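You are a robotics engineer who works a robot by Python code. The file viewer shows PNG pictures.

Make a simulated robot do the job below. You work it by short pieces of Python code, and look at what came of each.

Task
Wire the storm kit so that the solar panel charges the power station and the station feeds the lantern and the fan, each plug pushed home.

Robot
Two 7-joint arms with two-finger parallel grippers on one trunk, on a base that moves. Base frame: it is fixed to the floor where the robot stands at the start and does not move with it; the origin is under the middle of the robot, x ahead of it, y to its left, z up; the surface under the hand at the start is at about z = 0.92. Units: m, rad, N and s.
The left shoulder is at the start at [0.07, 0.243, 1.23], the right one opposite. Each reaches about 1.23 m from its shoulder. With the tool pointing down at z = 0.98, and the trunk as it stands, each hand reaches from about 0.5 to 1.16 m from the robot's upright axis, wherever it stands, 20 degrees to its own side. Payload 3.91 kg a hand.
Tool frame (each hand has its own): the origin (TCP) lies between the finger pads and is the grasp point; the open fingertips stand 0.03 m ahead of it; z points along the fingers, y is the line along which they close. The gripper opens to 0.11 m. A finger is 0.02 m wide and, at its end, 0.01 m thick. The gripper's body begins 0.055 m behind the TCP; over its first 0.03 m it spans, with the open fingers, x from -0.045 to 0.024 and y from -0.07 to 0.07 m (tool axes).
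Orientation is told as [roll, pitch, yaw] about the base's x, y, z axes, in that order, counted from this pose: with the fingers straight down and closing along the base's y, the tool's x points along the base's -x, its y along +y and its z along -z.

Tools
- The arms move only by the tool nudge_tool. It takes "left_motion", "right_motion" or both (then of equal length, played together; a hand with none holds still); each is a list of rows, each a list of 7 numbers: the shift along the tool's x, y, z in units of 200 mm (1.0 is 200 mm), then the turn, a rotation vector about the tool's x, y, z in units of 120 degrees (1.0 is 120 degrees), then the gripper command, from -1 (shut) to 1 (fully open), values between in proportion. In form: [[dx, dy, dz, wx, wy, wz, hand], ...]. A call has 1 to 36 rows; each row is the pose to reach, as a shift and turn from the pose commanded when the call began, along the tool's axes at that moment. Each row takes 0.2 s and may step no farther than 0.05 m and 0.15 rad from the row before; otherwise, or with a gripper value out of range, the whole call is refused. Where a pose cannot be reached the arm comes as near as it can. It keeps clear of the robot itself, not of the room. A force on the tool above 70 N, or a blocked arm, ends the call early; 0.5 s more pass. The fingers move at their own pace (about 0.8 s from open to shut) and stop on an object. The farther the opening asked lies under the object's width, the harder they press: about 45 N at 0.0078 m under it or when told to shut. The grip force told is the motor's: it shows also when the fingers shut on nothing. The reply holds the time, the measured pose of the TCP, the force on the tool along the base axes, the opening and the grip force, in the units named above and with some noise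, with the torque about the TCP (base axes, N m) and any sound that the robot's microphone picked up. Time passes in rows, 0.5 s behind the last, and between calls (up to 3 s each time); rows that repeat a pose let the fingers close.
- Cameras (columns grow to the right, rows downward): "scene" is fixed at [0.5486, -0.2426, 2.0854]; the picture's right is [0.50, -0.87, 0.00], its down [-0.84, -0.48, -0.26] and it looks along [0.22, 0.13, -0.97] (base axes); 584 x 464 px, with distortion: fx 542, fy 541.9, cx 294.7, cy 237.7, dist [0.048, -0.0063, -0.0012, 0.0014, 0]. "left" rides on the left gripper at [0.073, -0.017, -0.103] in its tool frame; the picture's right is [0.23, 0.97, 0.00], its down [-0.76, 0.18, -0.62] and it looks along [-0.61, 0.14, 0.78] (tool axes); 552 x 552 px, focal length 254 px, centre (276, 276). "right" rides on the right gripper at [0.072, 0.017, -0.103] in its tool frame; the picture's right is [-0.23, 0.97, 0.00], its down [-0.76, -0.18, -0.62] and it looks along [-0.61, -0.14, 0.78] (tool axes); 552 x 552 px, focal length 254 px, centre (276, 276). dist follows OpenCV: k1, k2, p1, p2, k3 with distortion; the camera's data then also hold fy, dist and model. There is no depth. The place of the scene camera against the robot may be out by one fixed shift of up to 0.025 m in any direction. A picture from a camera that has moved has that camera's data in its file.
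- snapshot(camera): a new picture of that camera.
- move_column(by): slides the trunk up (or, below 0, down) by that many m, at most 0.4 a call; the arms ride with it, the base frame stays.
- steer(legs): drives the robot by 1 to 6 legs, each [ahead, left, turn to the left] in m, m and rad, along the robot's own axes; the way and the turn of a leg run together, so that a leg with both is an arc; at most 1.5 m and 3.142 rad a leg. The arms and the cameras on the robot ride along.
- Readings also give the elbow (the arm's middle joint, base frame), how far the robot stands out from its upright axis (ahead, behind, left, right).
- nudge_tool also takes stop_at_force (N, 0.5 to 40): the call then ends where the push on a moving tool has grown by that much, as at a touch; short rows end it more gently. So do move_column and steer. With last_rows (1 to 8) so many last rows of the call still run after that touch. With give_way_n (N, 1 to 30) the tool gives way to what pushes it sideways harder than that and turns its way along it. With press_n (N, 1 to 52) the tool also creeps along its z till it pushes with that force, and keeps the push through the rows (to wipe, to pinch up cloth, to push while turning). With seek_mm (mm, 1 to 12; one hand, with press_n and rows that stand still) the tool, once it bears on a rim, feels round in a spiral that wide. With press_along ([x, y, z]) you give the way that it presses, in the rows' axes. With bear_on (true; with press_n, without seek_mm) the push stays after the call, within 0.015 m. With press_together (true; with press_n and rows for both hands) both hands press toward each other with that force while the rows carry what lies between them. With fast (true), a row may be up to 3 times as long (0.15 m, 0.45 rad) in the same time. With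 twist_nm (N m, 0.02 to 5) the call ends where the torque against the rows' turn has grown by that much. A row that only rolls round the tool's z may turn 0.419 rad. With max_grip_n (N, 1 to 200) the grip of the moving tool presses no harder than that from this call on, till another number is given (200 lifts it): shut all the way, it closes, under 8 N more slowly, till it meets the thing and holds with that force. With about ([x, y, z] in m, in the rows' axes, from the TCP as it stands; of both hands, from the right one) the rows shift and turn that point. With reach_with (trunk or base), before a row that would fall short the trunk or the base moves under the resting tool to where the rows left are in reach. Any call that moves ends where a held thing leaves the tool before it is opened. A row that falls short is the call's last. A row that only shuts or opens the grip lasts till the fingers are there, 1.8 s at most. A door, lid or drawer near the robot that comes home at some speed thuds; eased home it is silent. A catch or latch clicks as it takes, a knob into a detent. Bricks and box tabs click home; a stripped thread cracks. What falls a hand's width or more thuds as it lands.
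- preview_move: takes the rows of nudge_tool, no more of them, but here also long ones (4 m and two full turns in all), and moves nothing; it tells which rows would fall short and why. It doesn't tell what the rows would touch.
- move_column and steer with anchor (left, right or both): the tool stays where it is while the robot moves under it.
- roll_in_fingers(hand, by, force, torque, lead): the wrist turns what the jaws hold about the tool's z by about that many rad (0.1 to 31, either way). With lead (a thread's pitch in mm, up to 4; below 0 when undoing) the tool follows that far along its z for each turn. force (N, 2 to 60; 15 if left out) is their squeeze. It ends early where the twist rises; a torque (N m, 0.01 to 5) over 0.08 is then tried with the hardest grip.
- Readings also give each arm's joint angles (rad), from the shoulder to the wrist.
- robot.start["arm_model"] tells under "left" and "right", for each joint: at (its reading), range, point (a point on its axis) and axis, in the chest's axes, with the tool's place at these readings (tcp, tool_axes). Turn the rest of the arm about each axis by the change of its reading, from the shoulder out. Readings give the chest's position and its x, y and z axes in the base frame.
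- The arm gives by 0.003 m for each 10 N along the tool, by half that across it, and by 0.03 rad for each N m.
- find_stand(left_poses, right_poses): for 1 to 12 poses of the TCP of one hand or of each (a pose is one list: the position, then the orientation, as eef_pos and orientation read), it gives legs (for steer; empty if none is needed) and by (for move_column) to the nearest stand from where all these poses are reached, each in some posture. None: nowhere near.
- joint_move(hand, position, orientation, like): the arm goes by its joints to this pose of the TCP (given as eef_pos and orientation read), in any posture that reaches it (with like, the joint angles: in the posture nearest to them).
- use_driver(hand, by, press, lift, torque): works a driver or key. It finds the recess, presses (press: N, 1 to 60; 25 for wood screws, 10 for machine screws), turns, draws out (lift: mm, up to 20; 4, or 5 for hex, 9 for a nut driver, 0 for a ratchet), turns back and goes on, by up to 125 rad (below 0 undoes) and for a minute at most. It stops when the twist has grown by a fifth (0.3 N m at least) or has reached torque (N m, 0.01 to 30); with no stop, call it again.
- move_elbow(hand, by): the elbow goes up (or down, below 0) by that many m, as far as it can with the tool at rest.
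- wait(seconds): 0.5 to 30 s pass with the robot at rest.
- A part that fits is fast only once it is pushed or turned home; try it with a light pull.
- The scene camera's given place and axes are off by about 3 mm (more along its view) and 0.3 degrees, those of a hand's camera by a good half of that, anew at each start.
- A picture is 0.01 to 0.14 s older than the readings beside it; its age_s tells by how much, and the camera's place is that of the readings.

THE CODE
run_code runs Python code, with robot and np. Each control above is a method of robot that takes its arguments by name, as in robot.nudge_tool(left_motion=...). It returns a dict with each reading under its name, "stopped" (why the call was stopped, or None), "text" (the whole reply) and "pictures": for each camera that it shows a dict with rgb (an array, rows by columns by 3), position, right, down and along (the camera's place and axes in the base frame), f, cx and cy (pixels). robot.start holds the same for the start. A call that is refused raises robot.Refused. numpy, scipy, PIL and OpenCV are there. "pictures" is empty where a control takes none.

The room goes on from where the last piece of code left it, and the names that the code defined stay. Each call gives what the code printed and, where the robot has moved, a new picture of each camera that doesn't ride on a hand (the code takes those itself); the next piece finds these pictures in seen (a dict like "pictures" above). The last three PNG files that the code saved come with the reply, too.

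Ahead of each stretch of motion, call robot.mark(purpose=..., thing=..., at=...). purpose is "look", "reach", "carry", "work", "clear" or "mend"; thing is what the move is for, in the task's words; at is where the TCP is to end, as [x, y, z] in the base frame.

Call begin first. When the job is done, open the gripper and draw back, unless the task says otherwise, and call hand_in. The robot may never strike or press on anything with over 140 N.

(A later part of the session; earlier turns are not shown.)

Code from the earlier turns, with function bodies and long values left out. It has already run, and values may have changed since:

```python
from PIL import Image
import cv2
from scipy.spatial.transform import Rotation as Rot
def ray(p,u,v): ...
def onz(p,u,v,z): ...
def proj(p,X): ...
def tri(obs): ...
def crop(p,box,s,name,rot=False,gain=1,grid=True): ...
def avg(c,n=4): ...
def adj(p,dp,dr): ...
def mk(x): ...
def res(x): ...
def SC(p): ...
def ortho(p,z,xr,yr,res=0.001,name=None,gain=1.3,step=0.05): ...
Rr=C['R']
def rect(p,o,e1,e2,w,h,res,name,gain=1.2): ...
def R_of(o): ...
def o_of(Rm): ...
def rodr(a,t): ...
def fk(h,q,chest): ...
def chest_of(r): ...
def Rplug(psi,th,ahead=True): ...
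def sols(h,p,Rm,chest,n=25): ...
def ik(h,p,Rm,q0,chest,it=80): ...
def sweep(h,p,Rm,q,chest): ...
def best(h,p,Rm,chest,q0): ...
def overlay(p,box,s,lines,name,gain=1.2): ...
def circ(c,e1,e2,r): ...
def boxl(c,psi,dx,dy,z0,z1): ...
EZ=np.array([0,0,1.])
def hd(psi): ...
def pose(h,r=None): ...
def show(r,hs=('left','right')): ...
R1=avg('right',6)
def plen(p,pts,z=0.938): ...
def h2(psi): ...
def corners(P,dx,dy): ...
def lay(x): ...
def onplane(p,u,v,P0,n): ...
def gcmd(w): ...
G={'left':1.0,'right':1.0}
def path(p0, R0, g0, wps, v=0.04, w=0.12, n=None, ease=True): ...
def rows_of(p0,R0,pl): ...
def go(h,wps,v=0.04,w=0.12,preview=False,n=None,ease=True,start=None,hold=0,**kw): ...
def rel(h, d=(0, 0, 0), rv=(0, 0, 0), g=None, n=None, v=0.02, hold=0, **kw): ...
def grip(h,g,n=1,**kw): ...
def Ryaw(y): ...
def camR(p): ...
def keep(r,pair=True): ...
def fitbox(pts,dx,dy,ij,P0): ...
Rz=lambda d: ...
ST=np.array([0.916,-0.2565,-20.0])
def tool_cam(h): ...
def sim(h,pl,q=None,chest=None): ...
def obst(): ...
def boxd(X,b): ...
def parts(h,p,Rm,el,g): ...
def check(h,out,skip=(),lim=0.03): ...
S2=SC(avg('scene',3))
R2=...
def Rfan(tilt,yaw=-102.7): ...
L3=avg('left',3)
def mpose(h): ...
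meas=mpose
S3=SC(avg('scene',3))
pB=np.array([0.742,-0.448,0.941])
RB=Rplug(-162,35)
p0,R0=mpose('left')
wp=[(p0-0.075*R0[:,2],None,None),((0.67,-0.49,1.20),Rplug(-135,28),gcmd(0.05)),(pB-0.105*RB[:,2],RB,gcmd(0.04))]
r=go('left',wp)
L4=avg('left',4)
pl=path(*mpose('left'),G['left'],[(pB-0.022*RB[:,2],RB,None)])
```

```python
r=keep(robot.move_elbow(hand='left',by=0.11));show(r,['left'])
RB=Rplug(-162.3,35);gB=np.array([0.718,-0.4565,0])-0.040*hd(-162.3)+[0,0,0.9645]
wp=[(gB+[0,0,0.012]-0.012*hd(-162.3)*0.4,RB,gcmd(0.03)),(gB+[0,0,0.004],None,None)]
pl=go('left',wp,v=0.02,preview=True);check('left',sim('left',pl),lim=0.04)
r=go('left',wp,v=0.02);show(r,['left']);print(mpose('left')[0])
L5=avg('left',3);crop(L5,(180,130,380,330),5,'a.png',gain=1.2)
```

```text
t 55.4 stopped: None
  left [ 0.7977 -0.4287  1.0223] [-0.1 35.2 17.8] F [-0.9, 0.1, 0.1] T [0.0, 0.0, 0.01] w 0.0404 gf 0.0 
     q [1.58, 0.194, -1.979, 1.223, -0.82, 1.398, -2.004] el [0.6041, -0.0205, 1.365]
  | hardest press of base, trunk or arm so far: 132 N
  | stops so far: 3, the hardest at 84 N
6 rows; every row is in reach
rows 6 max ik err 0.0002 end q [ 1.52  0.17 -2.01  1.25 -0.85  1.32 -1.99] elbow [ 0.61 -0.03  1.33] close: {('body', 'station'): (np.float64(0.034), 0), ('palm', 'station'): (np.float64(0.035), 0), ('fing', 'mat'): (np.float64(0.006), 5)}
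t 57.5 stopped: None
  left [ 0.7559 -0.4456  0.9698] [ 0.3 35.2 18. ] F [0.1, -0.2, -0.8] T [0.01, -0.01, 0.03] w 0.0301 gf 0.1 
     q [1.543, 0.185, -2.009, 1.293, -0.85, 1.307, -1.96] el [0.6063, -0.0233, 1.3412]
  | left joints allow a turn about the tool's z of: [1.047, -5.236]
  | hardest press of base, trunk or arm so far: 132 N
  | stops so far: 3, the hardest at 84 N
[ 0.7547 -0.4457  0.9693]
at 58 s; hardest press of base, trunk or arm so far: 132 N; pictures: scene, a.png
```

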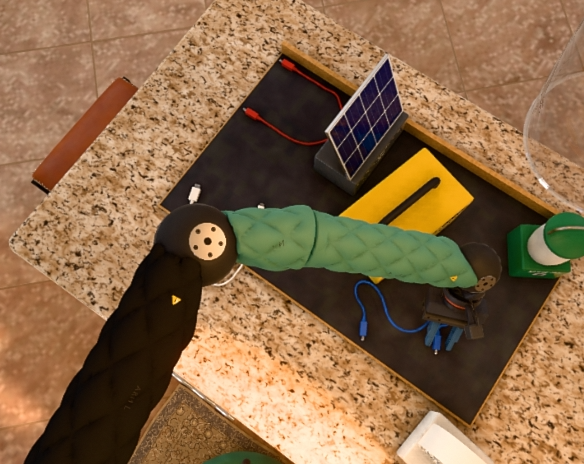

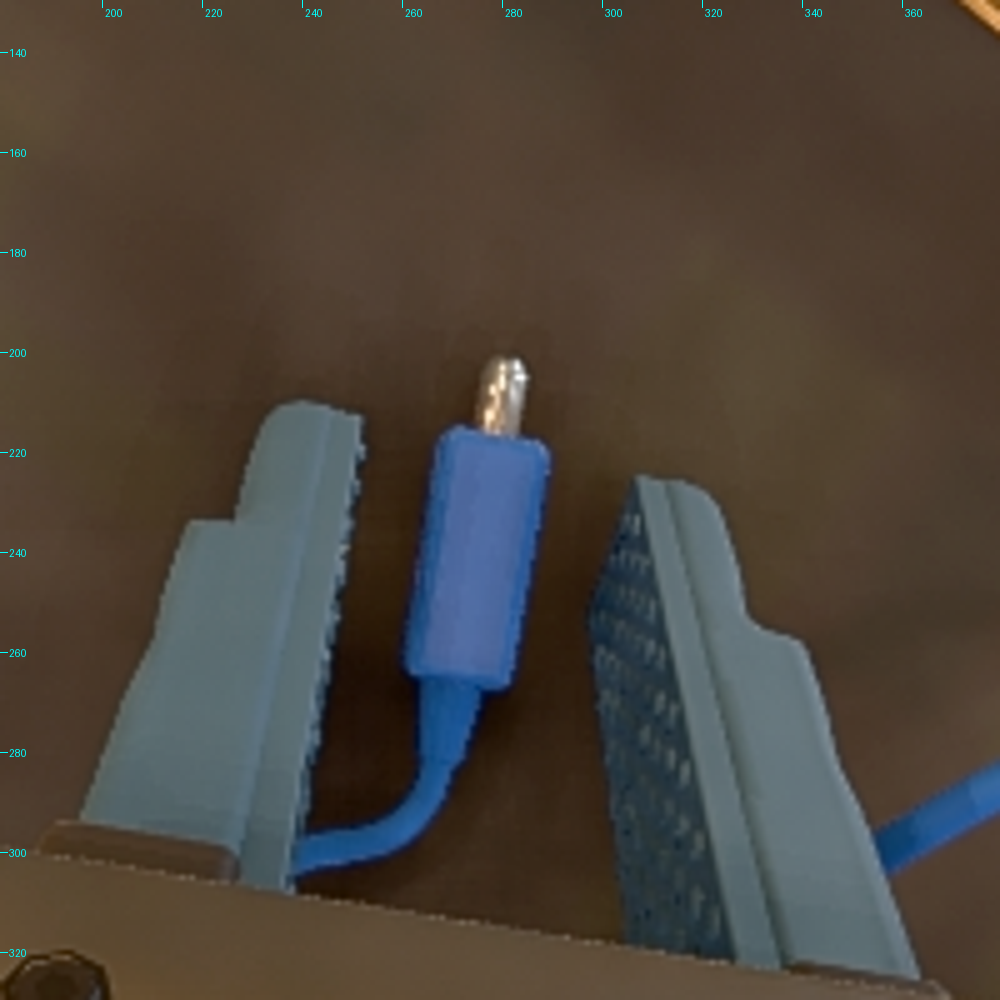

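```python
p0,R0=mpose('left')
t=onz(L5,281,201,0.9395);e=onz(L5,268,281.5,0.9395);print(t,e,np.degrees(np.arctan2(*(t-e)[1::-1])),np.linalg.norm(t-e))
cs=[onz(L5,*q,0.946) for q in [(267.5,215),(289.5,218),(260.5,264),(282,267.5)]];print(np.array(cs),np.linalg.norm(cs[0]-cs[1]),np.linalg.norm(cs[0]-cs[2]))
def ahl(X,p,psi): return np.array([(X-p)@hd(psi),(X-p)@hd(psi+90),(X-p)[2]])
print('tip',ahl(t,p0,-162),'front',ahl((cs[0]+cs[1])/2,p0,-162),'rear',ahl((cs[2]+cs[3])/2,p0,-162))
tc=tool_cam('left')
print([onplane(tc,u,v,[0,0,0.03],np.array([0,0,1.])) for u,v in [(252,213),(307,224.5),(297,253)]])
```

```text
[ 0.7185 -0.4571  0.9395] [ 0.7656 -0.4406  0.9395] -160.7061649049633 0.04990174410995013
[[ 0.7313 -0.4603  0.946 ]
 [ 0.7264 -0.4482  0.946 ]
 [ 0.7584 -0.4503  0.946 ]
 [ 0.7541 -0.4381  0.946 ]] 0.013127882132049249 0.02884516026026431
tip [ 0.0379 -0.0004 -0.0298] front [ 0.0272  0.0001 -0.0233] rear [-0.0019 -0.0009 -0.0233]
[array([ 0.0094, -0.016 ,  0.03  ]), array([0.0096, 0.0163, 0.03  ]), array([-0.0107,  0.0161,  0.03  ])]
at 58 s; hardest press of base, trunk or arm so far: 132 N; pictures: none, as the robot has not moved
```

```python
d=-0.002*hd(-162)
r=go('left',[(p0+d+[0,0,-0.003],Rz(0.8)@R0,None),(p0+d+[0,0,-0.010],None,None)],start=(p0,R0),n=7,ease=False,stop_at_force=3);show(r,['left']);print(mpose('left')[0])
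```

```text
t 59.7 stopped: stopped in row 7 (left hand): the force on the tool changed by as much as was asked; the commanded pose now lies on the row's line, as far along as the tool got
  left [ 0.7572 -0.4449  0.9624] [ 0.  34.7 18.3] F [1.2, -0.9, 0.0] T [0.01, 0.0, -0.01] w 0.0301 gf 0.1 
     q [1.536, 0.187, -2.011, 1.293, -0.86, 1.292, -1.957] el [0.605, -0.024, 1.3386]
  | left joints allow a turn about the tool's z of: [1.047, -5.236]
  | hardest press of base, trunk or arm so far: 132 N
  | stops so far: 3, the hardest at 84 N
  | stopped in row 7 (left hand): the force on the tool changed by as much as was asked; the commanded pose now lies on the row's line, as far along as the tool got
[ 0.7563 -0.4444  0.9631]
at 60 s; hardest press of base, trunk or arm so far: 132 N; pictures: scene
```

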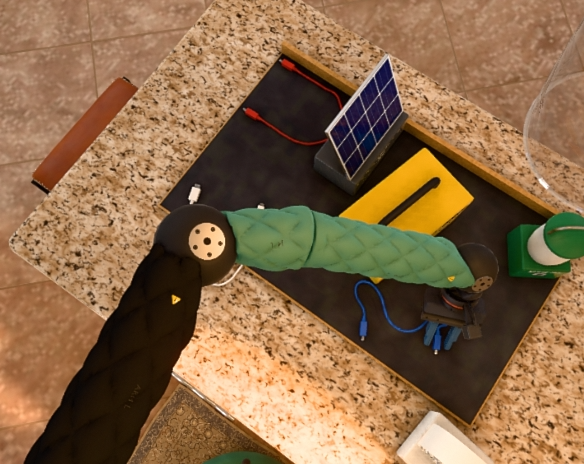

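```python
r=grip('left',-1);show(r,['left'])
pg,Rg=mpose('left');print(pg)
L6=avg('left',4);crop(L6,(220,180,340,310),8,'a.png',gain=1.2)
# port positions from the earlier view
sdir=hd(ST[2]);ndir=hd(ST[2]-90);F0=np.r_[ST[:2],0]+0.0695*ndir
for q in [(193,286),(238.5,298.5),(281,312)]:
    X=onplane(L3,*q,F0,ndir);print(X,(X-F0)@sdir)
crop(L3,(170,265,310,325),8,'b.png')
```

```text
t 60.4 stopped: None
  left [ 0.7571 -0.4449  0.9625] [ 0.1 34.7 18.3] F [0.6, -0.2, 0.9] T [-0.01, 0.03, -0.02] w 0.0117 gf 44.5 
     q [1.534, 0.187, -2.011, 1.292, -0.86, 1.293, -1.957] el [0.6103, -0.02, 1.337]
  | left joints allow a turn about the tool's z of: [1.047, -5.236]
  | hardest press of base, trunk or arm so far: 132 N
  | stops so far: 3, the hardest at 84 N
[ 0.7563 -0.4445  0.9631]
[ 0.9614 -0.347   0.9645] 0.07361423693238849
[ 0.8931 -0.3221  0.9621] 0.0009122034532356674
[ 0.825  -0.2973  0.9668] -0.07159623008683354
at 60 s; hardest press of base, trunk or arm so far: 132 N; pictures: scene, a.png, b.png
```

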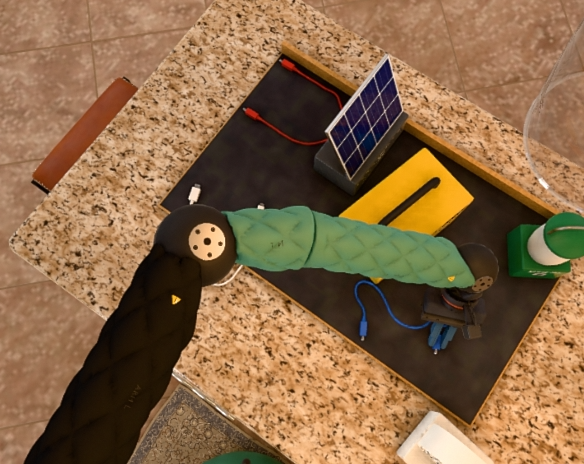

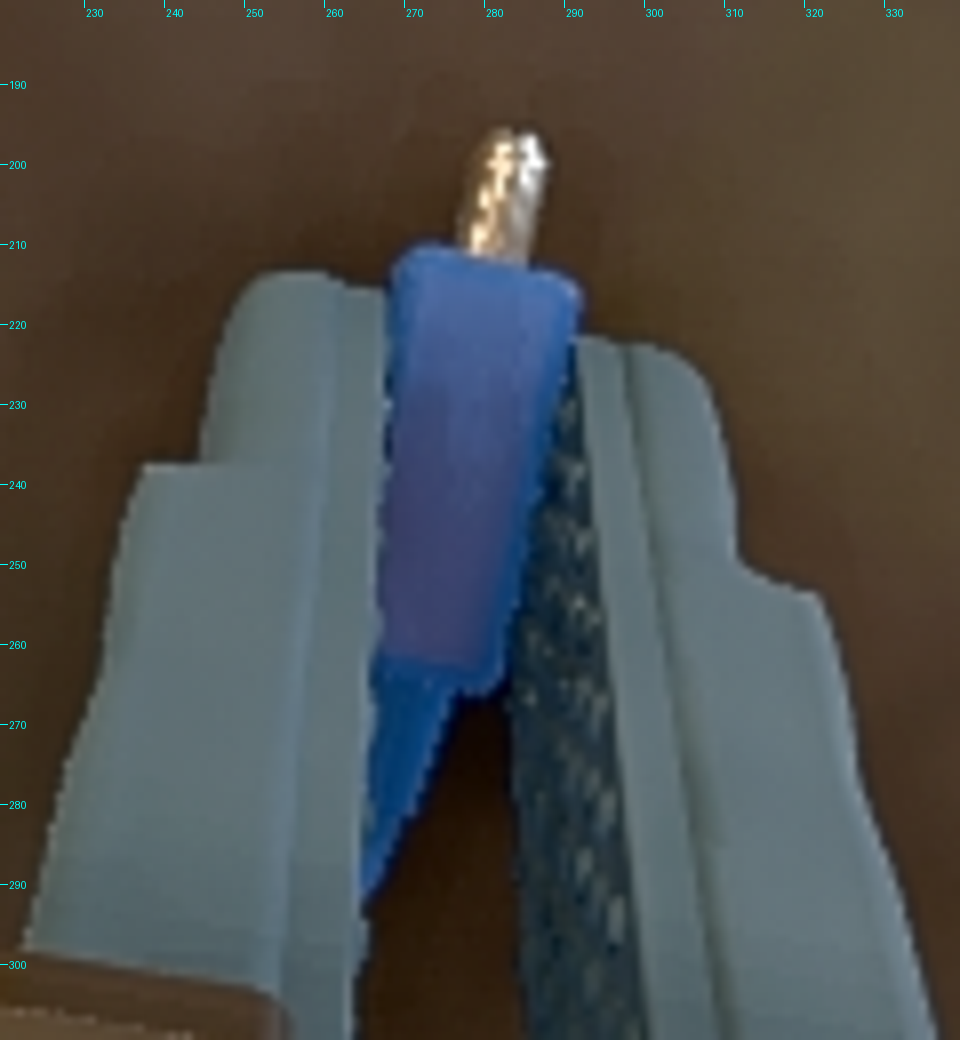

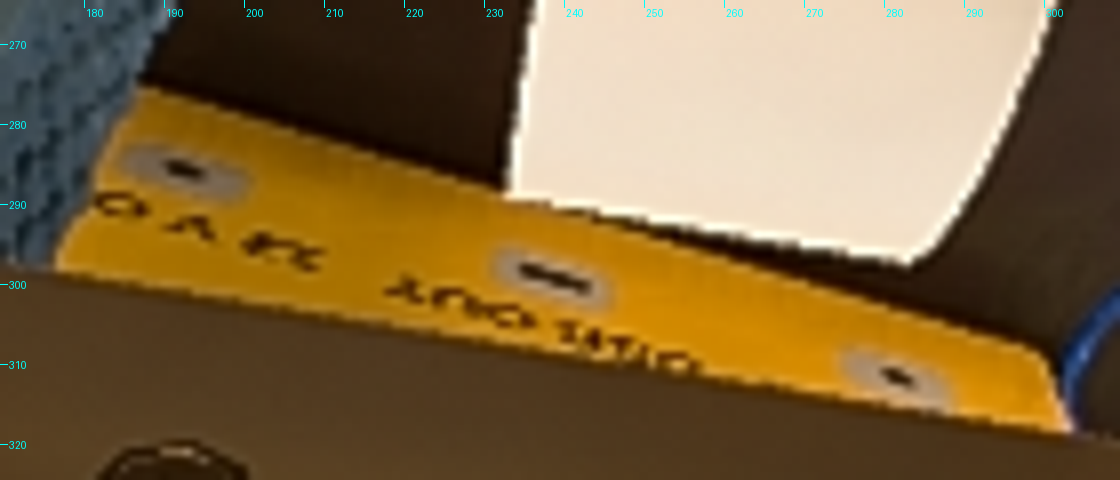

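```python
HP={}
def hold_frame(p,Rm,tip,psi):
    # plug tip and plug axes in the tool frame
    return dict(tip=Rm.T@(tip-p),R=Rm.T@np.stack([hd(psi),hd(psi+90),EZ],1))
def tcp_for(H,tip,psi,pitch=0):
    Rp=np.stack([hd(psi),hd(psi+90),EZ],1)@Rot.from_rotvec([0,-np.radians(pitch),0]).as_matrix();Rm=Rp@H['R'].T
    return np.array(tip)-Rm@H['tip'],Rm
psi_g=np.degrees(np.arctan2(Rg[1,1],Rg[0,1]))-90;print(psi_g,Rg[:,1])
tip=onz(L6,284.3,196,0.9385);print(tip,ahl(tip,pg,psi_g))
print(ahl(onz(L6,280,212.5,0.945),pg,psi_g))
H=hold_frame(pg,Rg,tip,psi_g);print(H)
port3=np.array([0.9614,-0.347,0.968])
w1=tcp_for(H,(0.725,-0.468,0.975),-155);w2=tcp_for(H,(0.775,-0.54,1.01),-105);w3=tcp_for(H,(0.885,-0.515,1.01),-20);w4=tcp_for(H,port3-0.08*hd(70)+[0,0,0.015],55);w5=tcp_for(H,port3-0.068*hd(70),70)
wp=[(*w,None) for w in (w1,w2,w3,w4,w5)]
pl=go('left',wp,v=0.03,w=0.13,preview=True);check('left',sim('left',pl),lim=0.04)
```

```text
18.36566729828796 [-0.3151  0.9491 -0.0003]
[ 0.7182 -0.4561  0.9385] [-0.0397  0.0009 -0.0246]
[-0.0285 -0.0005 -0.0181]
{'tip': array([0.0186, 0.001 , 0.0429]), 'R': array([[-0.8214,  0.0002,  0.5704],
       [ 0.    ,  1.    , -0.0003],
       [-0.5704, -0.0002, -0.8214]])}
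55 rows; left hand would fall short: row 10, 11, 12, 13, 14, 15, 16, 17, 18, 19, 20, 21, 22, 23, 24, 25, 26, 27, 28, 29, 30, 31, 32 (row 10: joint 7 at its end (1 is at the shoulder); short by 0.007 m and 0.262 rad; another posture of the arm reaches the last pose; with reach_with the robot looks for a place from which the rows are in reach)
rows 55 max ik err 0.4351 end q [ 1.33 -0.16 -1.37  0.05 -1.22  1.58 -1.81] elbow [ 0.59 -0.22  1.25] close: {('fing', 'mat'): (np.float64(0.0), 0), ('body', 'fanbase'): (np.float64(0.014), 15), ('body', 'fanhead'): (np.float64(-0.006), 20), ('fore', 'fanhead'): (np.float64(-0.041), 23), ('wrist', 'fanhead'): (np.float64(-0.05), 23), ('palm', 'fanhead'): (np.float64(-0.022), 22), ('body', 'lantop'): (np.float64(-0.039), 45), ('palm', 'lantop'): (np.float64(-0.029), 41), ('wrist', 'lantop'): (np.float64(-0.008), 43), ('fore', 'lantop'): (np.float64(0.001), 43), ('fing', 'lantop'): (np.float64(0.001), 43), ('fing', 'lanbase'): (np.float64(0.02), 44), ('cam', 'lantop'): (np.float64(0.013), 44), ('body', 'station'): (np.float64(-0.051), 52), ('palm', 'station'): (np.float64(-0.036), 54), ('body', 'handle'): (np.float64(0.031), 50), ('palm', 'handle'): (np.float64(0.004), 51), ('wrist', 'station'): (np.float64(0.007), 54), ('wrist', 'handle'): (np.float64(-0.038), 54), ('fore', 'handle'): (np.float64(-0.029), 54), ('fore', 'station'): (np.float64(0.016), 54), ('fing', 'station'): (np.float64(0.002), 54), ('cam', 'station'): (np.float64(0.032), 54)}
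at 60 s; hardest press of base, trunk or arm so far: 132 N; pictures: scene
```

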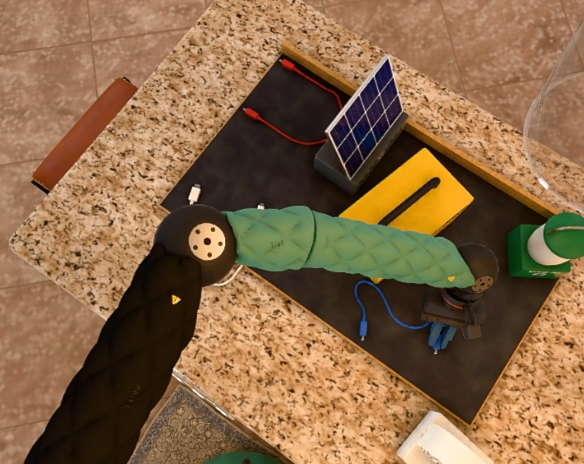

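```python
def psi_of(Rm): return (np.degrees(np.arctan2(Rm[1,1],Rm[0,1]))+90+180)%360-180
psi_g=psi_of(Rg);print(psi_g,ahl(tip,pg,psi_g))
H=hold_frame(pg,Rg,tip,psi_g);H['tip'][1]=0.0003;print(H)
w1=tcp_for(H,(0.725,-0.468,0.975),-155);w2=tcp_for(H,(0.775,-0.54,1.01),-105);w3=tcp_for(H,(0.885,-0.515,1.01),-20);w4=tcp_for(H,port3-0.085*hd(70)+[-0.008,0,0.015],52);w5=tcp_for(H,port3-0.066*hd(70),70)
wp=[(*w,None) for w in (w1,w2,w3,w4,w5)]
pl=go('left',wp,v=0.03,w=0.13,preview=True);check('left',sim('left',pl),lim=0.04)
```

```text
-161.63433270171203 [ 0.0397 -0.0009 -0.0246]
{'tip': array([0.0186, 0.0003, 0.0429]), 'R': array([[ 0.8214, -0.0002,  0.5704],
       [-0.    , -1.    , -0.0003],
       [ 0.5704,  0.0002, -0.8214]])}
33 rows; left hand would fall short: row 26, 27, 28, 29, 30, 31, 32, 33 (row 26: joint 6, 7 at its end (1 is at the shoulder); short by 0.004 m and 2.059 rad; another posture of the arm reaches the last pose; with reach_with the robot looks for a place from which the rows are in reach)
rows 33 max ik err 0.0002 end q [ 1.65 -0.18 -2.31  0.94 -1.51  1.42  2.33] elbow [ 0.6  -0.21  1.39] close: {('fing', 'mat'): (np.float64(0.014), 0), ('body', 'lantop'): (np.float64(-0.006), 32), ('palm', 'lantop'): (np.float64(0.008), 32), ('body', 'lanbase'): (np.float64(0.012), 32), ('wrist', 'lantop'): (np.float64(0.016), 32), ('fore', 'lantop'): (np.float64(0.025), 32)}
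at 60 s; hardest press of base, trunk or arm so far: 132 N; pictures: scene
```

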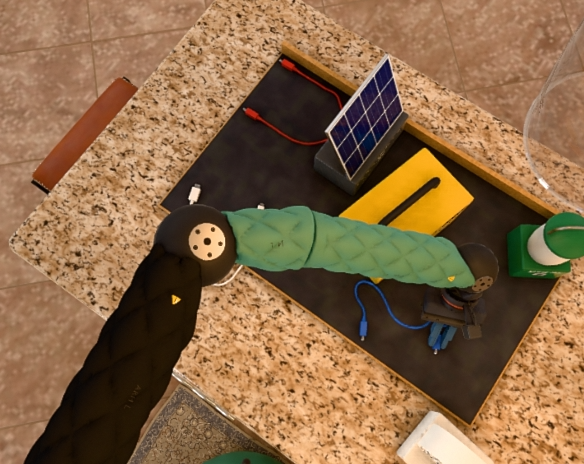

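```python
def rows_of(p0,R0,pl):
    out=[];prev=np.zeros(3)
    for p,Rm,g in pl:
        rv=Rot.from_matrix(R0.T@Rm).as_rotvec();n=np.linalg.norm(rv)
        if n>1e-6:
            alt=rv*(1-2*np.pi/n)
            if np.linalg.norm(alt-prev)<np.linalg.norm(rv-prev): rv=alt
        prev=rv;out.append([float(x) for x in np.r_[R0.T@(p-p0)/0.2,rv/np.radians(120),g]])
    return out
def go(h,wps,v=0.04,w=0.12,preview=False,n=None,ease=True,start=None,hold=0,**kw):
    p0,R0=start or meas(h);pl=path(p0,R0,G[h],wps,v,w,n,ease);pl+=[pl[-1]]*hold
    if preview:
        idx=np.unique(np.linspace(0,len(pl)-1,min(36,len(pl))).round().astype(int))
        print(len(pl),'rows;',robot.preview_move(**{h+'_motion':rows_of(p0,R0,[pl[i] for i in idx])})['text'][:700]);return pl
    while pl:
        k=min(36,len(pl));rw=rows_of(p0,R0,pl[:k])
        big=[i for i,x in enumerate(rw) if np.linalg.norm(x[3:6])*120>170]
        if big:k=big[0]
        seg,pl=pl[:k],pl[k:]
        r=keep(robot.nudge_tool(**{h+'_motion':rw[:k]},**kw));G[h]=float(seg[-1][2]);p0,R0=seg[-1][:2]
        if r['stopped']: break
    return r
ex=np.array([1.,0,0]);ey=np.array([0,1.,0])
LA=np.array([1.007,-0.535,29.5])
ln=boxl(LA,LA[2],0.09,0.09,0.932,0.997)+[circ((*LA[:2],1.10),ex,ey,0.043),circ((*LA[:2],1.0),ex,ey,0.036)]
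overlay(L3,(0,20,220,220),5,ln,'a.png');overlay(R2,(410,0,552,130),6,ln,'b.png')
_boxd=boxd
def boxd(X,b):
    if b[2] is None:
        P,rad,_,z0,z1=b;q=np.stack([np.linalg.norm(X[:,:2]-P[:2],axis=1)-rad,abs(X[:,2]-(z0+z1)/2)-(z1-z0)/2],1)
        return np.linalg.norm(np.maximum(q,0),axis=1)+np.minimum(q.max(1),0)
    return _boxd(X,b)
_obst=obst
def obst():
    o=_obst();o['lantop']=(LA,0.044,None,1.0,1.14);o['lanbase']=(LA,0.09,0.09,0.932,0.998);o['mat']=(np.array([0.9,-0.21,-4.7]),0.47,0.79,0.9,0.932);return o
_parts=parts
def parts(h,p,Rm,el,g):
    o=_parts(h,p,Rm,el,g)
    o['body']=(p+np.array([[x,y,z] for x in (-0.045,-0.02,0,0.024) for y in np.linspace(-0.055,0.055,9) for z in (-0.055,-0.07,-0.085)])@Rm.T,0)
    o['palm']=(p+np.array([[x,y,z] for x in (-0.045,0,0.03) for y in np.linspace(-0.05,0.05,5) for z in (-0.1,-0.12)])@Rm.T,0)
    o['wrist']=(o['wrist'][0],0.052);return o
w4=tcp_for(H,port3-0.085*hd(70)+[-0.015,0,0.015],50);w5=tcp_for(H,port3-0.062*hd(70)-0.012*sdir,70)
wp=[(*w,None) for w in (w1,w2,w3,w4,w5)]
pl=go('left',wp+[(*tcp_for(H,port3-0.015*hd(70),70),None),(*tcp_for(H,port3+0.01*hd(70),70),None)],v=0.03,w=0.13,preview=True);check('left',sim('left',pl),lim=0.04)
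```

```text
36 rows; every row is in reach
rows 36 max ik err 0.0002 end q [ 1.66 -0.08 -2.32  0.98 -1.54  1.38  2.29] elbow [ 0.61 -0.16  1.39] close: {('fing', 'mat'): (np.float64(0.017), 0), ('body', 'lantop'): (np.float64(0.011), 33), ('body', 'lanbase'): (np.float64(0.014), 32), ('palm', 'lantop'): (np.float64(0.015), 34), ('wrist', 'lantop'): (np.float64(0.012), 34), ('fore', 'lantop'): (np.float64(0.016), 34), ('cam', 'station'): (np.float64(0.031), 35), ('fing', 'station'): (np.float64(0.006), 35)}
at 60 s; hardest press of base, trunk or arm so far: 132 N; pictures: scene, a.png, b.png
```

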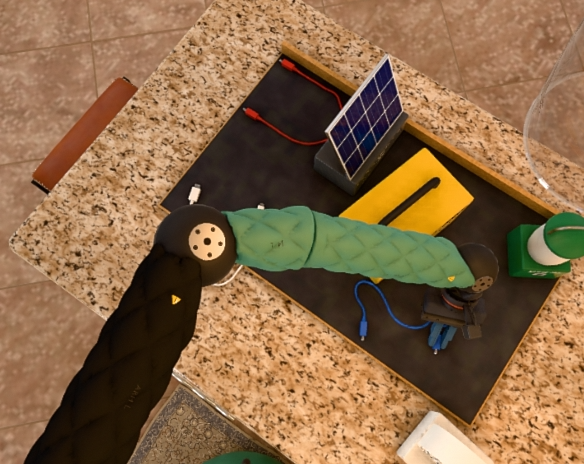

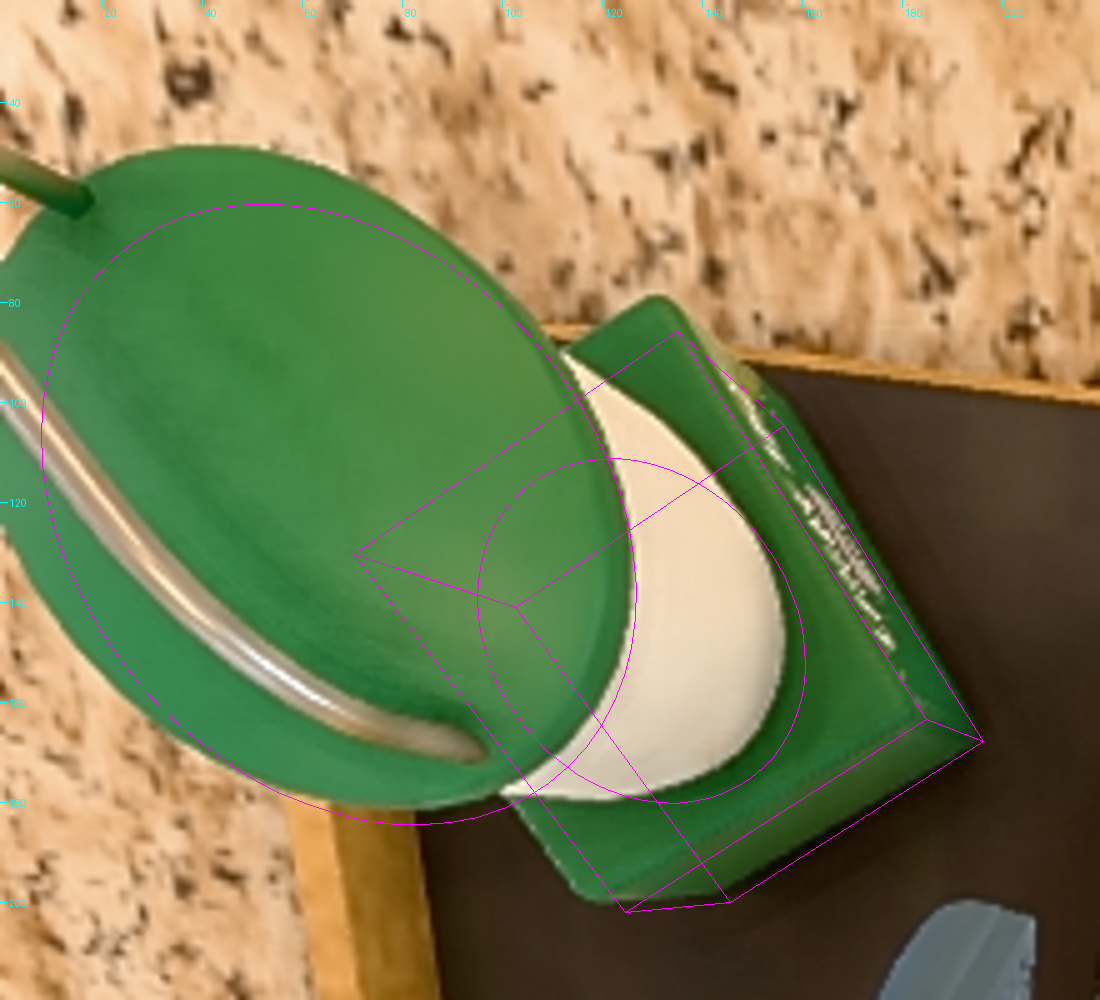

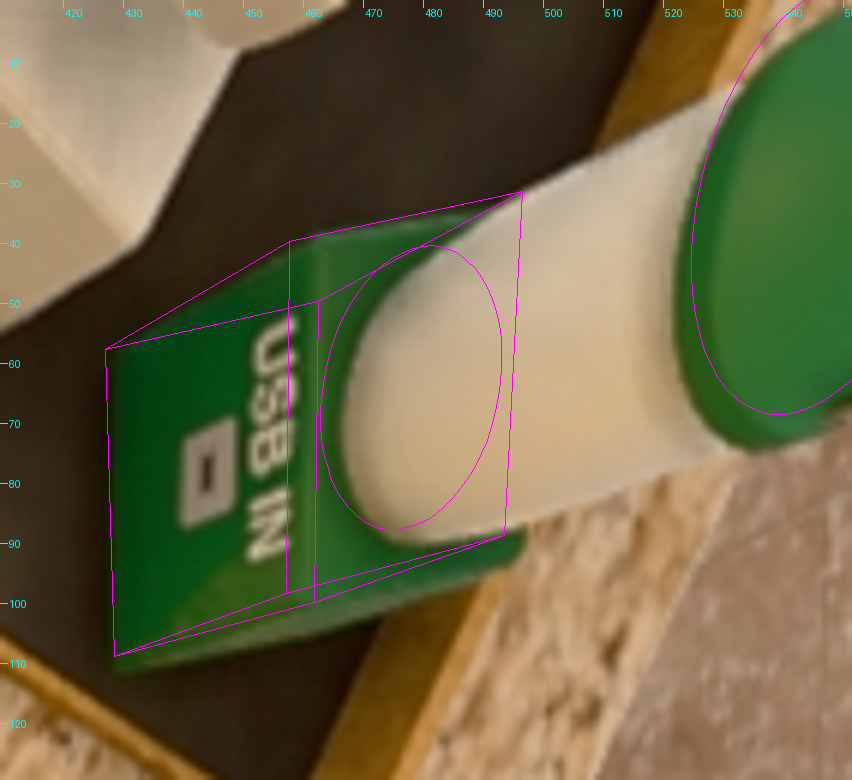

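```python
LA=np.array([1.008,-0.538,29.5])
robot.mark(purpose='carry',thing='blue lead plug to the power station 12 V OUT',at=[float(x) for x in tcp_for(H,port3,70)[0]])
r=go('left',wp,v=0.03,w=0.13);show(r,['left'])
L7=avg('left',4);crop(L7,(0,0,552,400),2,'a.png',gain=1.1)
```

```text
t 68.4 stopped: None
  left [ 0.914  -0.4388  0.9923] [  -0.2   34.7 -110.2] F [-0.3, -0.2, -0.6] T [0.01, -0.02, -0.01] w 0.0117 gf 44.8 
     q [1.587, -0.07, -2.098, 1.047, -1.731, 1.543, 2.377] el [0.608, -0.1573, 1.3629]
  | left joints allow a turn about the tool's z of: [5.236, -0.698]
  | hardest press of base, trunk or arm so far: 132 N
  | stops so far: 3, the hardest at 84 N
at 68 s; hardest press of base, trunk or arm so far: 132 N; pictures: scene, a.png
```

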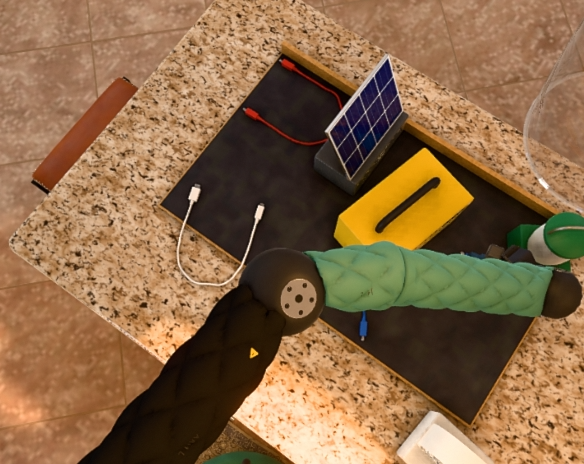

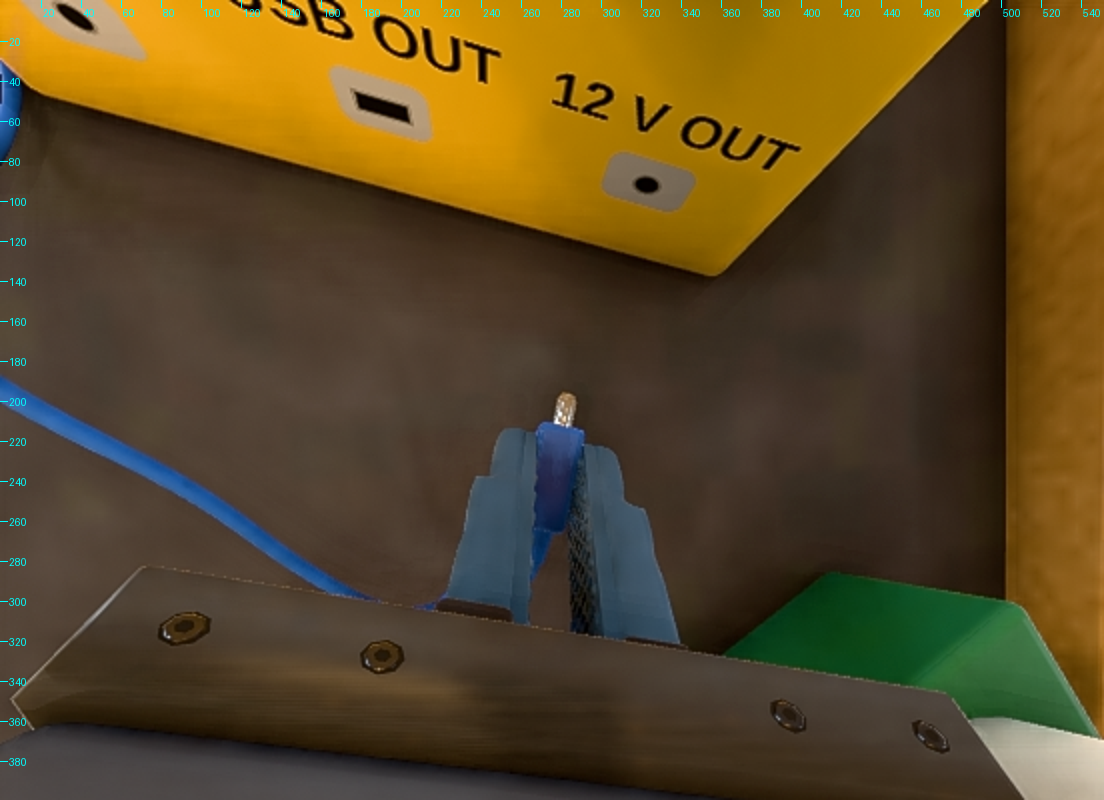

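```python
def blob(p,u,v,rad=14,frac=0.5):
    a=p['rgb'].astype(float).mean(2);u0,v0=int(round(u)),int(round(v));w=a[max(v0-rad,0):v0+rad+1,max(u0-rad,0):u0+rad+1]
    oy,ox=max(v0-rad,0),max(u0-rad,0)
    lo=np.percentile(a[v0-1:v0+2,u0-1:u0+2],30);hi=np.percentile(w,60);th=lo+frac*(hi-lo)
    n,lab=cv2.connectedComponents((w<th).astype(np.uint8));m=lab==lab[v0-oy,u0-ox]
    md=cv2.dilate(m.astype(np.uint8),np.ones((3,3)))>0;ring=(cv2.dilate(md.astype(np.uint8),np.ones((3,3)))>0)&~md
    hi=np.median(w[ring]);wt=np.clip((hi-w)/(hi-lo),0,1)*md;yy,xx=np.mgrid[:w.shape[0],:w.shape[1]]
    return (wt*xx).sum()/wt.sum()+ox,(wt*yy).sum()/wt.sum()+oy,wt,(ox,oy)
def edge_pts(p,a,b,n=25,half=5,ch=0):
    im=p['rgb'][...,ch].astype(np.float32);a=np.array(a,float);b=np.array(b,float);d=(b-a)/np.linalg.norm(b-a);nn=np.array([-d[1],d[0]]);out=[]
    for t in np.linspace(0,1,n):
        s=np.arange(-half,half,0.1);q=a+(b-a)*t+s[:,None]*nn
        pr=cv2.remap(im,q[:,0].astype(np.float32)[None],q[:,1].astype(np.float32)[None],cv2.INTER_LINEAR)[0]
        g=np.abs(np.gradient(pr))**2;out.append(a+(b-a)*t+nn*(g@s/g.sum()))
    return np.array(out)
def face_from(p,a,b,z=0.932,ch=0):
    X=np.array([onz(p,*q,z) for q in edge_pts(p,a,b,ch=ch)]);c=X.mean(0);d=np.linalg.svd(X-c)[2][0];return c,d,np.abs(np.cross(X-c,d)).max()
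c,d,e=face_from(L7,(40,52),(340,134));d*=np.sign(d[0]);print(c,np.degrees(np.arctan2(d[1],d[0])),e)
nF=np.array([d[1],-d[0],0])
for q in [(37,9),(191,54),(323,92)]:
    u,v,wt,(ox,oy)=blob(L7,*q,rad=18 if q[0]<300 else 11);X=onplane(L7,u,v,c,nF)
    yy,xx=np.nonzero(wt>0.5);Y=np.array([onplane(L7,x+ox,y+oy,c,nF) for x,y in zip(xx,yy)])
    print(round(u,2),round(v,2),X,'w',np.ptp(Y@d),'h',np.ptp(Y[:,2]),'sd',4*np.std(Y@d),4*np.std(Y[:,2]))
u3=blob(L3,192.5,285.5,rad=5)[:2];print(u3,tri([(L3,*u3),(L7,*blob(L7,323,92,11)[:2])]))
u2=blob(L3,238.5,298.7,rad=7)[:2];print(u2,tri([(L3,*u2),(L7,*blob(L7,191,54,18)[:2])]))
crop(L7,(250,60,370,230),7,'a.png');crop(L7,(150,20,230,80),12,'b.png',gain=2)
```

```text
[ 0.8863 -0.3184  0.932 ] -20.113348365550344 7.58612587990759e-05
37.16 8.17 [ 0.8211 -0.2945  0.9686] w 0.0065176745253349155 h 0.006416334923087796 sd 0.006887914965204431 0.0067092673121177445
190.81 53.27 [ 0.891  -0.3201  0.9686] w 0.013613446501791304 h 0.005879490680029575 sd 0.01583159904780823 0.006809323845688681
322.85 92.08 [ 0.9609 -0.3457  0.9686] w 0.006624097636901416 h 0.006525524953521766 sd 0.006893395493957123 0.0068881150976287595
(np.float64(192.5205308259938), np.float64(285.715781956677)) (array([ 0.9574, -0.3523,  0.979 ]), [array([0.6, 0.4]), array([1.6, 0.9])])
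(np.float64(238.6857204024834), np.float64(299.2553521729822)) (array([ 0.8916, -0.3284,  0.9796]), [array([-0.1,  0.1]), array([-0.2,  0.1])])
at 68 s; hardest press of base, trunk or arm so far: 132 N; pictures: a.png, b.png
```

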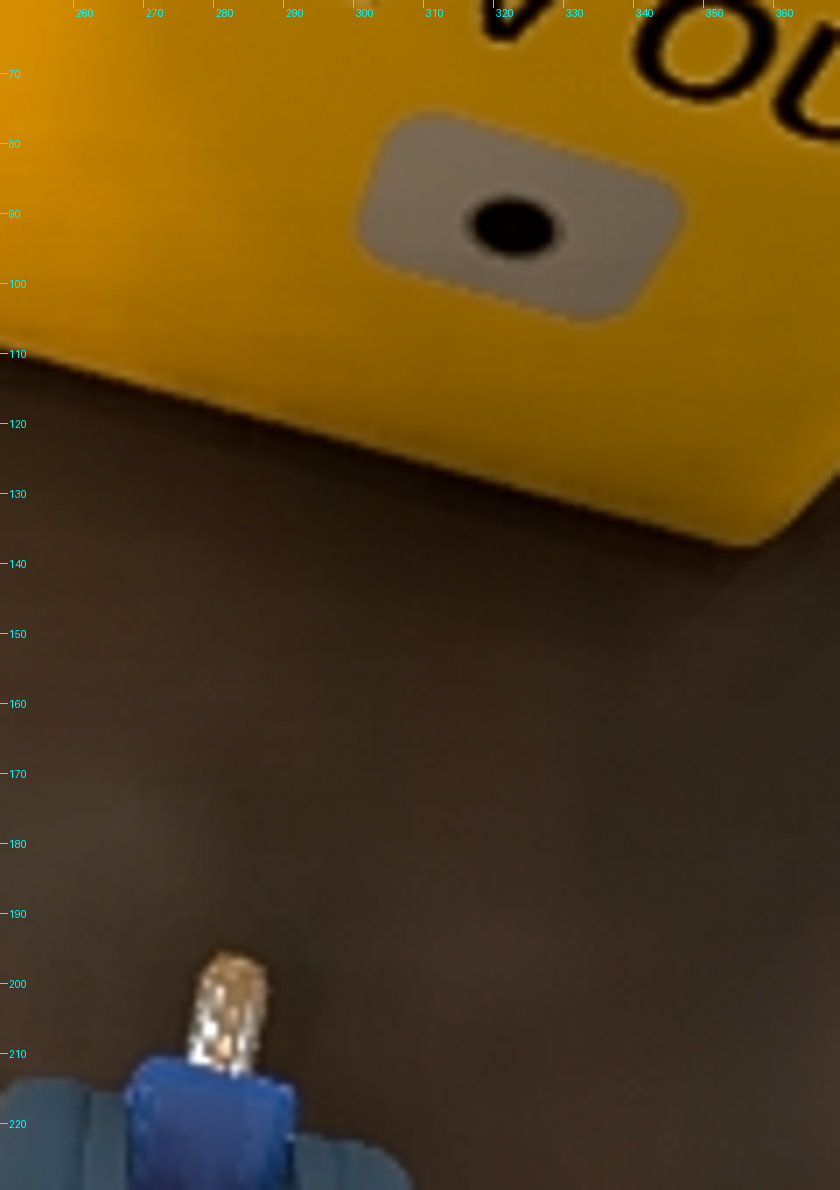

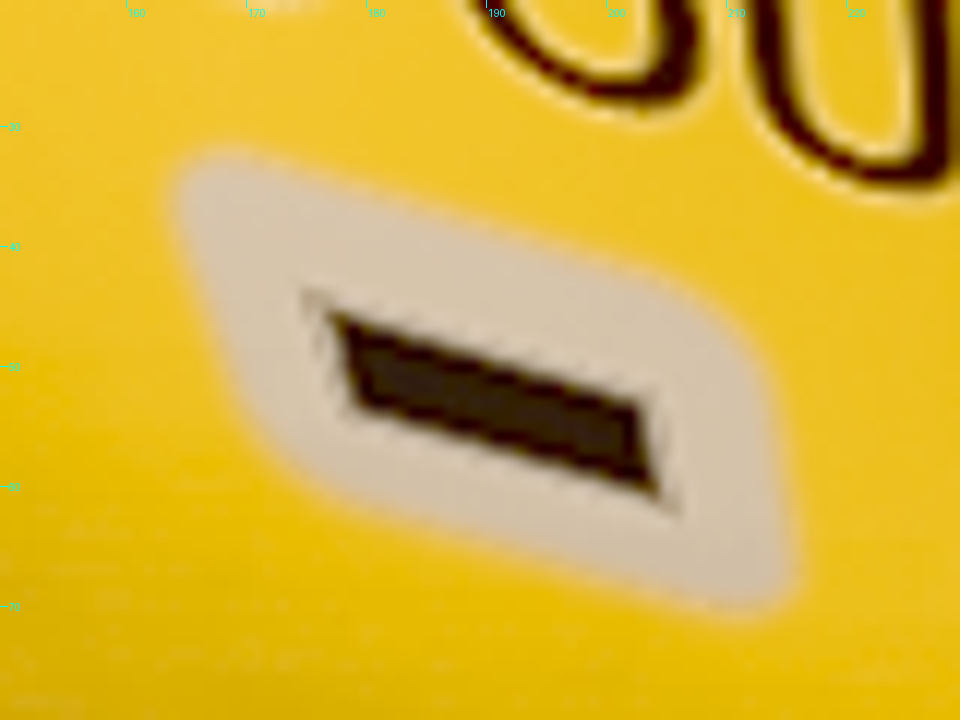

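```python
PSI_S=69.9
u7=blob(L7,323,92,11)[:2];port3=onz(L7,*u7,0.9718);print(port3)
def pin_px(p):
    crop(p,(250,150,330,250),10,'a.png',gain=1.2)
H['tip']=H['tip'].copy()
pp,Rp=mpose('left');t=onplane(L7,282.7,195.7,pp+Rp@H['tip'],EZ);print(Rp.T@(t-pp));H['tip']=Rp.T@(t-pp)
r=go('left',[(*tcp_for(H,port3-0.012*hd(PSI_S),PSI_S),None)],v=0.015);show(r,['left'])
L8=avg('left',4);pin_px(L8);pp,Rp=mpose('left');print(pp+Rp@H['tip'],psi_of(Rp))
uv=proj(L8,port3)[0];print(uv)
u8=blob(L8,*uv,11)[:2];print(u8,tri([(L7,*u7),(L8,*u8)]))
crop(L8,(100,50,460,330),3,'b.png')
```

```text
[ 0.9595 -0.3476  0.9718]
[ 0.0186 -0.0001  0.0429]
t 69.8 stopped: None
  left [ 0.9418 -0.3979  0.9963] [  -0.3   34.7 -110.4] F [-0.2, 0.3, 0.3] T [-0.07, -0.03, -0.01] w 0.0117 gf 45.2 
     q [1.592, -0.026, -2.103, 1.031, -1.742, 1.52, 2.321] el [0.6092, -0.1355, 1.3655]
  | left joints allow a turn about the tool's z of: [5.236, -0.698]
  | hardest press of base, trunk or arm so far: 132 N
  | stops so far: 3, the hardest at 84 N
[ 0.9557 -0.3613  0.9719] 69.79750487919625
[285.358  171.1343]
(np.float64(282.7377865246585), np.float64(168.5264181523501)) (array([ 0.9594, -0.3461,  0.9703]), [array([-1.5, -1. ]), array([1.5, 0.9])])
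at 70 s; hardest press of base, trunk or arm so far: 132 N; pictures: scene, a.png, b.png
```

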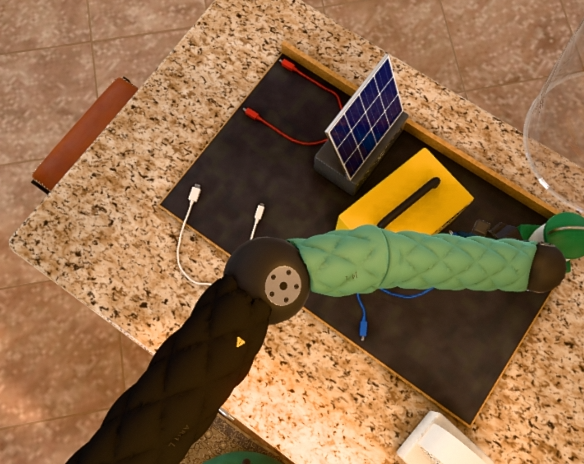

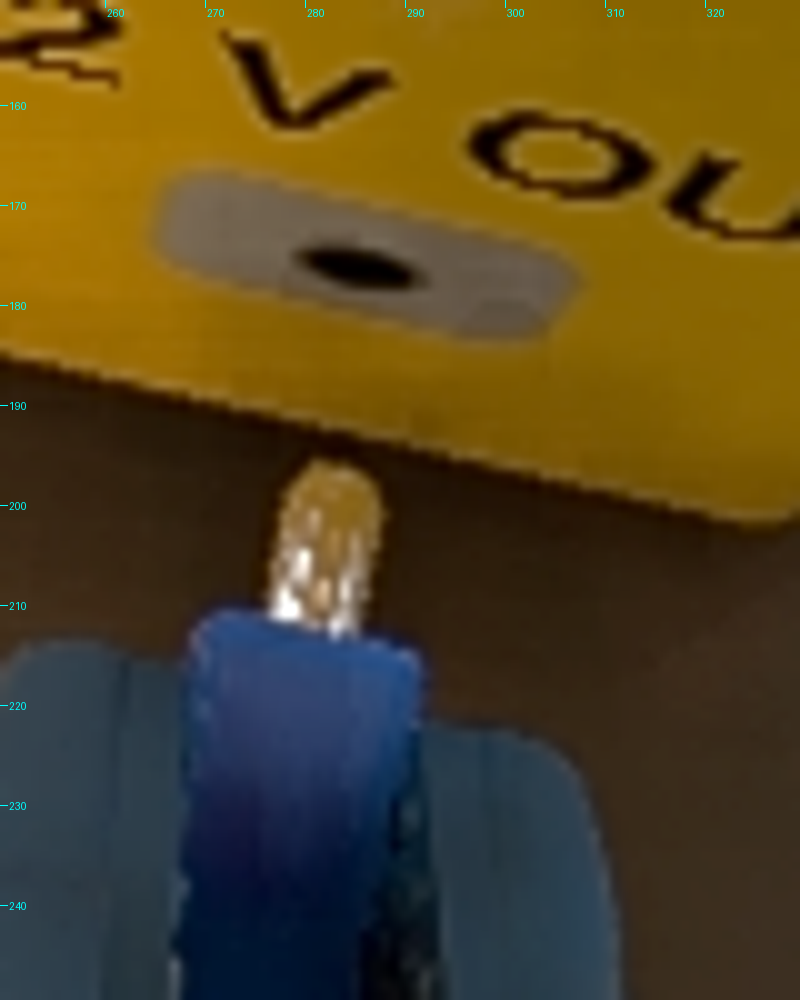

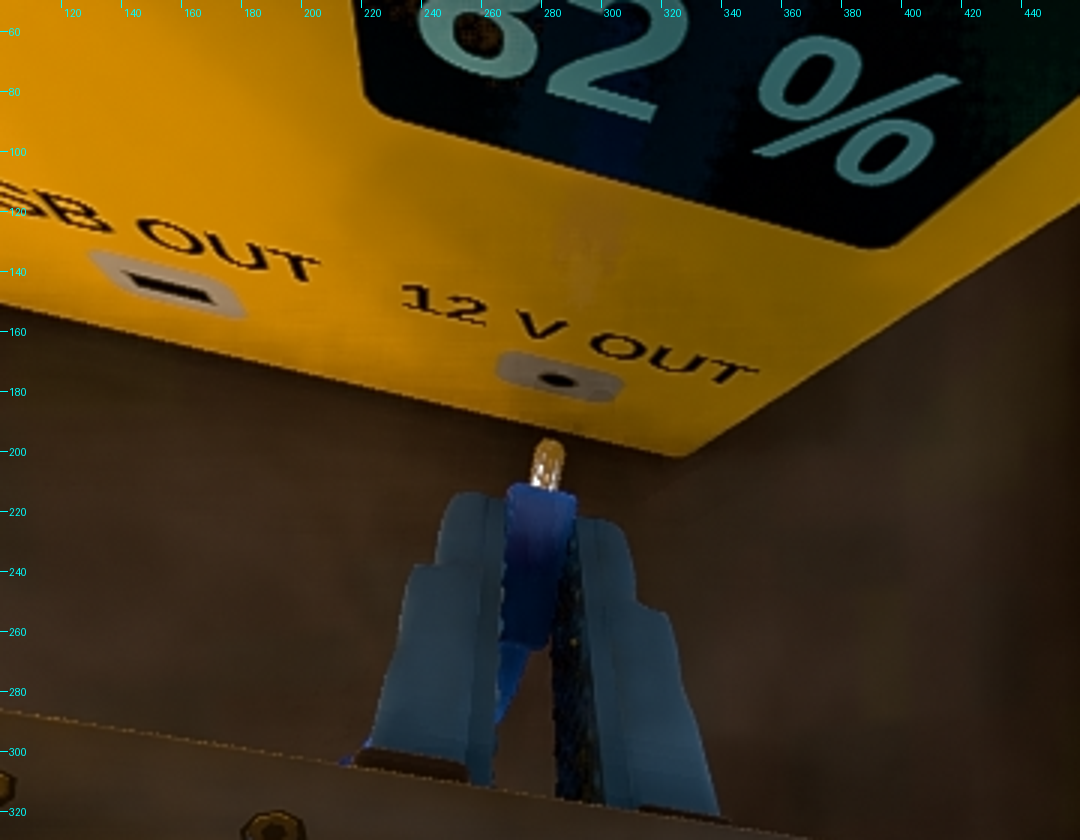

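```python
u8=blob(L8,285.5,176.4,9)[:2];X,e=tri([(L7,*u7),(L8,*u8)]);print(u8,X,e)
v8=blob(L8,155.5,146,18)[:2];v7=blob(L7,191,54,18)[:2];X2,e=tri([(L7,*v7),(L8,*v8)]);print(v8,X2,e,np.linalg.norm(X-X2))
print('rel to pin',ahl(X,pp+Rp@H['tip'],PSI_S))
# bottom edge as a 3D line from the two views
def line3(pa,a,pb,b):
    ns=[]
    for p,q in ((pa,a),(pb,b)):
        D=np.array([ray(p,*x)[1] for x in edge_pts(p,*q,half=3)]);n=np.linalg.svd(D)[2][-1];ns.append((n,n@p['position']))
    d=np.cross(ns[0][0],ns[1][0]);d/=np.linalg.norm(d)
    return np.linalg.solve(np.array([ns[0][0],ns[1][0],d]),[ns[0][1],ns[1][1],d@X]),d
e0,d=line3(L7,((140,77.5),(340,134)),L8,((110,153),(270,189.5)));print(e0,d,ahl(X,e0,PSI_S))
# camera against the known fingertips
tc=tool_cam('left');print(tc['position'])
print([onplane(tc,u,v,[0,0,0.03],np.array([0,0,1.])) for u,v in [(268,215.5),(292,221.5)]])
```

```text
(np.float64(285.4830292328821), np.float64(176.37152573409196)) [ 0.957  -0.3523  0.9795] [array([1.1, 0.6]), array([-1. , -0.5])]
(np.float64(156.3878067953533), np.float64(145.66604070224474)) [ 0.8921 -0.3285  0.9793] [array([1. , 0.7]), array([-1. , -0.5])] 0.06912629197010302
rel to pin [0.0089 0.0019 0.0075]
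[ 0.957  -0.3523  0.9457] [ 0.9389 -0.3441 -0.0001] [-0.     -0.      0.0338]
[ 0.0723 -0.0168 -0.1038]
[array([ 0.0101, -0.0068,  0.03  ]), array([0.0096, 0.0074, 0.03  ])]
at 70 s; hardest press of base, trunk or arm so far: 132 N; pictures: none, as the robot has not moved
```

```python
def orth_arr(p,z,X0,e1,e2,w,h,res):
    A,B=np.meshgrid(np.arange(0,w,res),np.arange(0,h,res));X=np.array([X0[0],X0[1],z])+A[...,None]*e1+B[...,None]*e2
    uv=proj(p,X.reshape(-1,3)).reshape(*A.shape,2).astype(np.float32)
    return cv2.remap(p['rgb'].astype(np.float32).mean(2),uv[...,0],uv[...,1],cv2.INTER_LINEAR),uv
def hp(a): 
    a=np.log(a+5);return cv2.GaussianBlur(a,(0,0),2)-cv2.GaussianBlur(a,(0,0),14)
L8=avg('left',12)
X0=port3-0.115*sdir+0.012*ndir
A,uva=orth_arr(L7,0.932,X0,sdir,ndir,0.085,0.055,0.0005);B,uvb=orth_arr(L8,0.932,X0,sdir,ndir,0.085,0.055,0.0005)
ha,hb=hp(A),hp(B)
m=cv2.matchTemplate(ha.astype(np.float32),hb[20:-20,20:-20].astype(np.float32),cv2.TM_CCOEFF_NORMED);iy,ix=np.unravel_index(m.argmax(),m.shape);print(m.max(),(ix-20)*0.0005,(iy-20)*0.0005)
Image.fromarray(np.clip(np.hstack([ha,hb])*3000+128,0,255).astype(np.uint8)).resize((1360,440)).save('a.png')
print(L7['position'],L8['position'],L8['position']-L7['position'])
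crop(L7,(0,0,552,200),2,'b.png',gain=2.2)
```

```text
0.65238124 0.0015 -0.002
[ 0.9003 -0.4314  1.1176] [ 0.9271 -0.3924  1.123 ] [0.0268 0.039  0.0054]
at 70 s; hardest press of base, trunk or arm so far: 132 N; pictures: a.png, b.png
```

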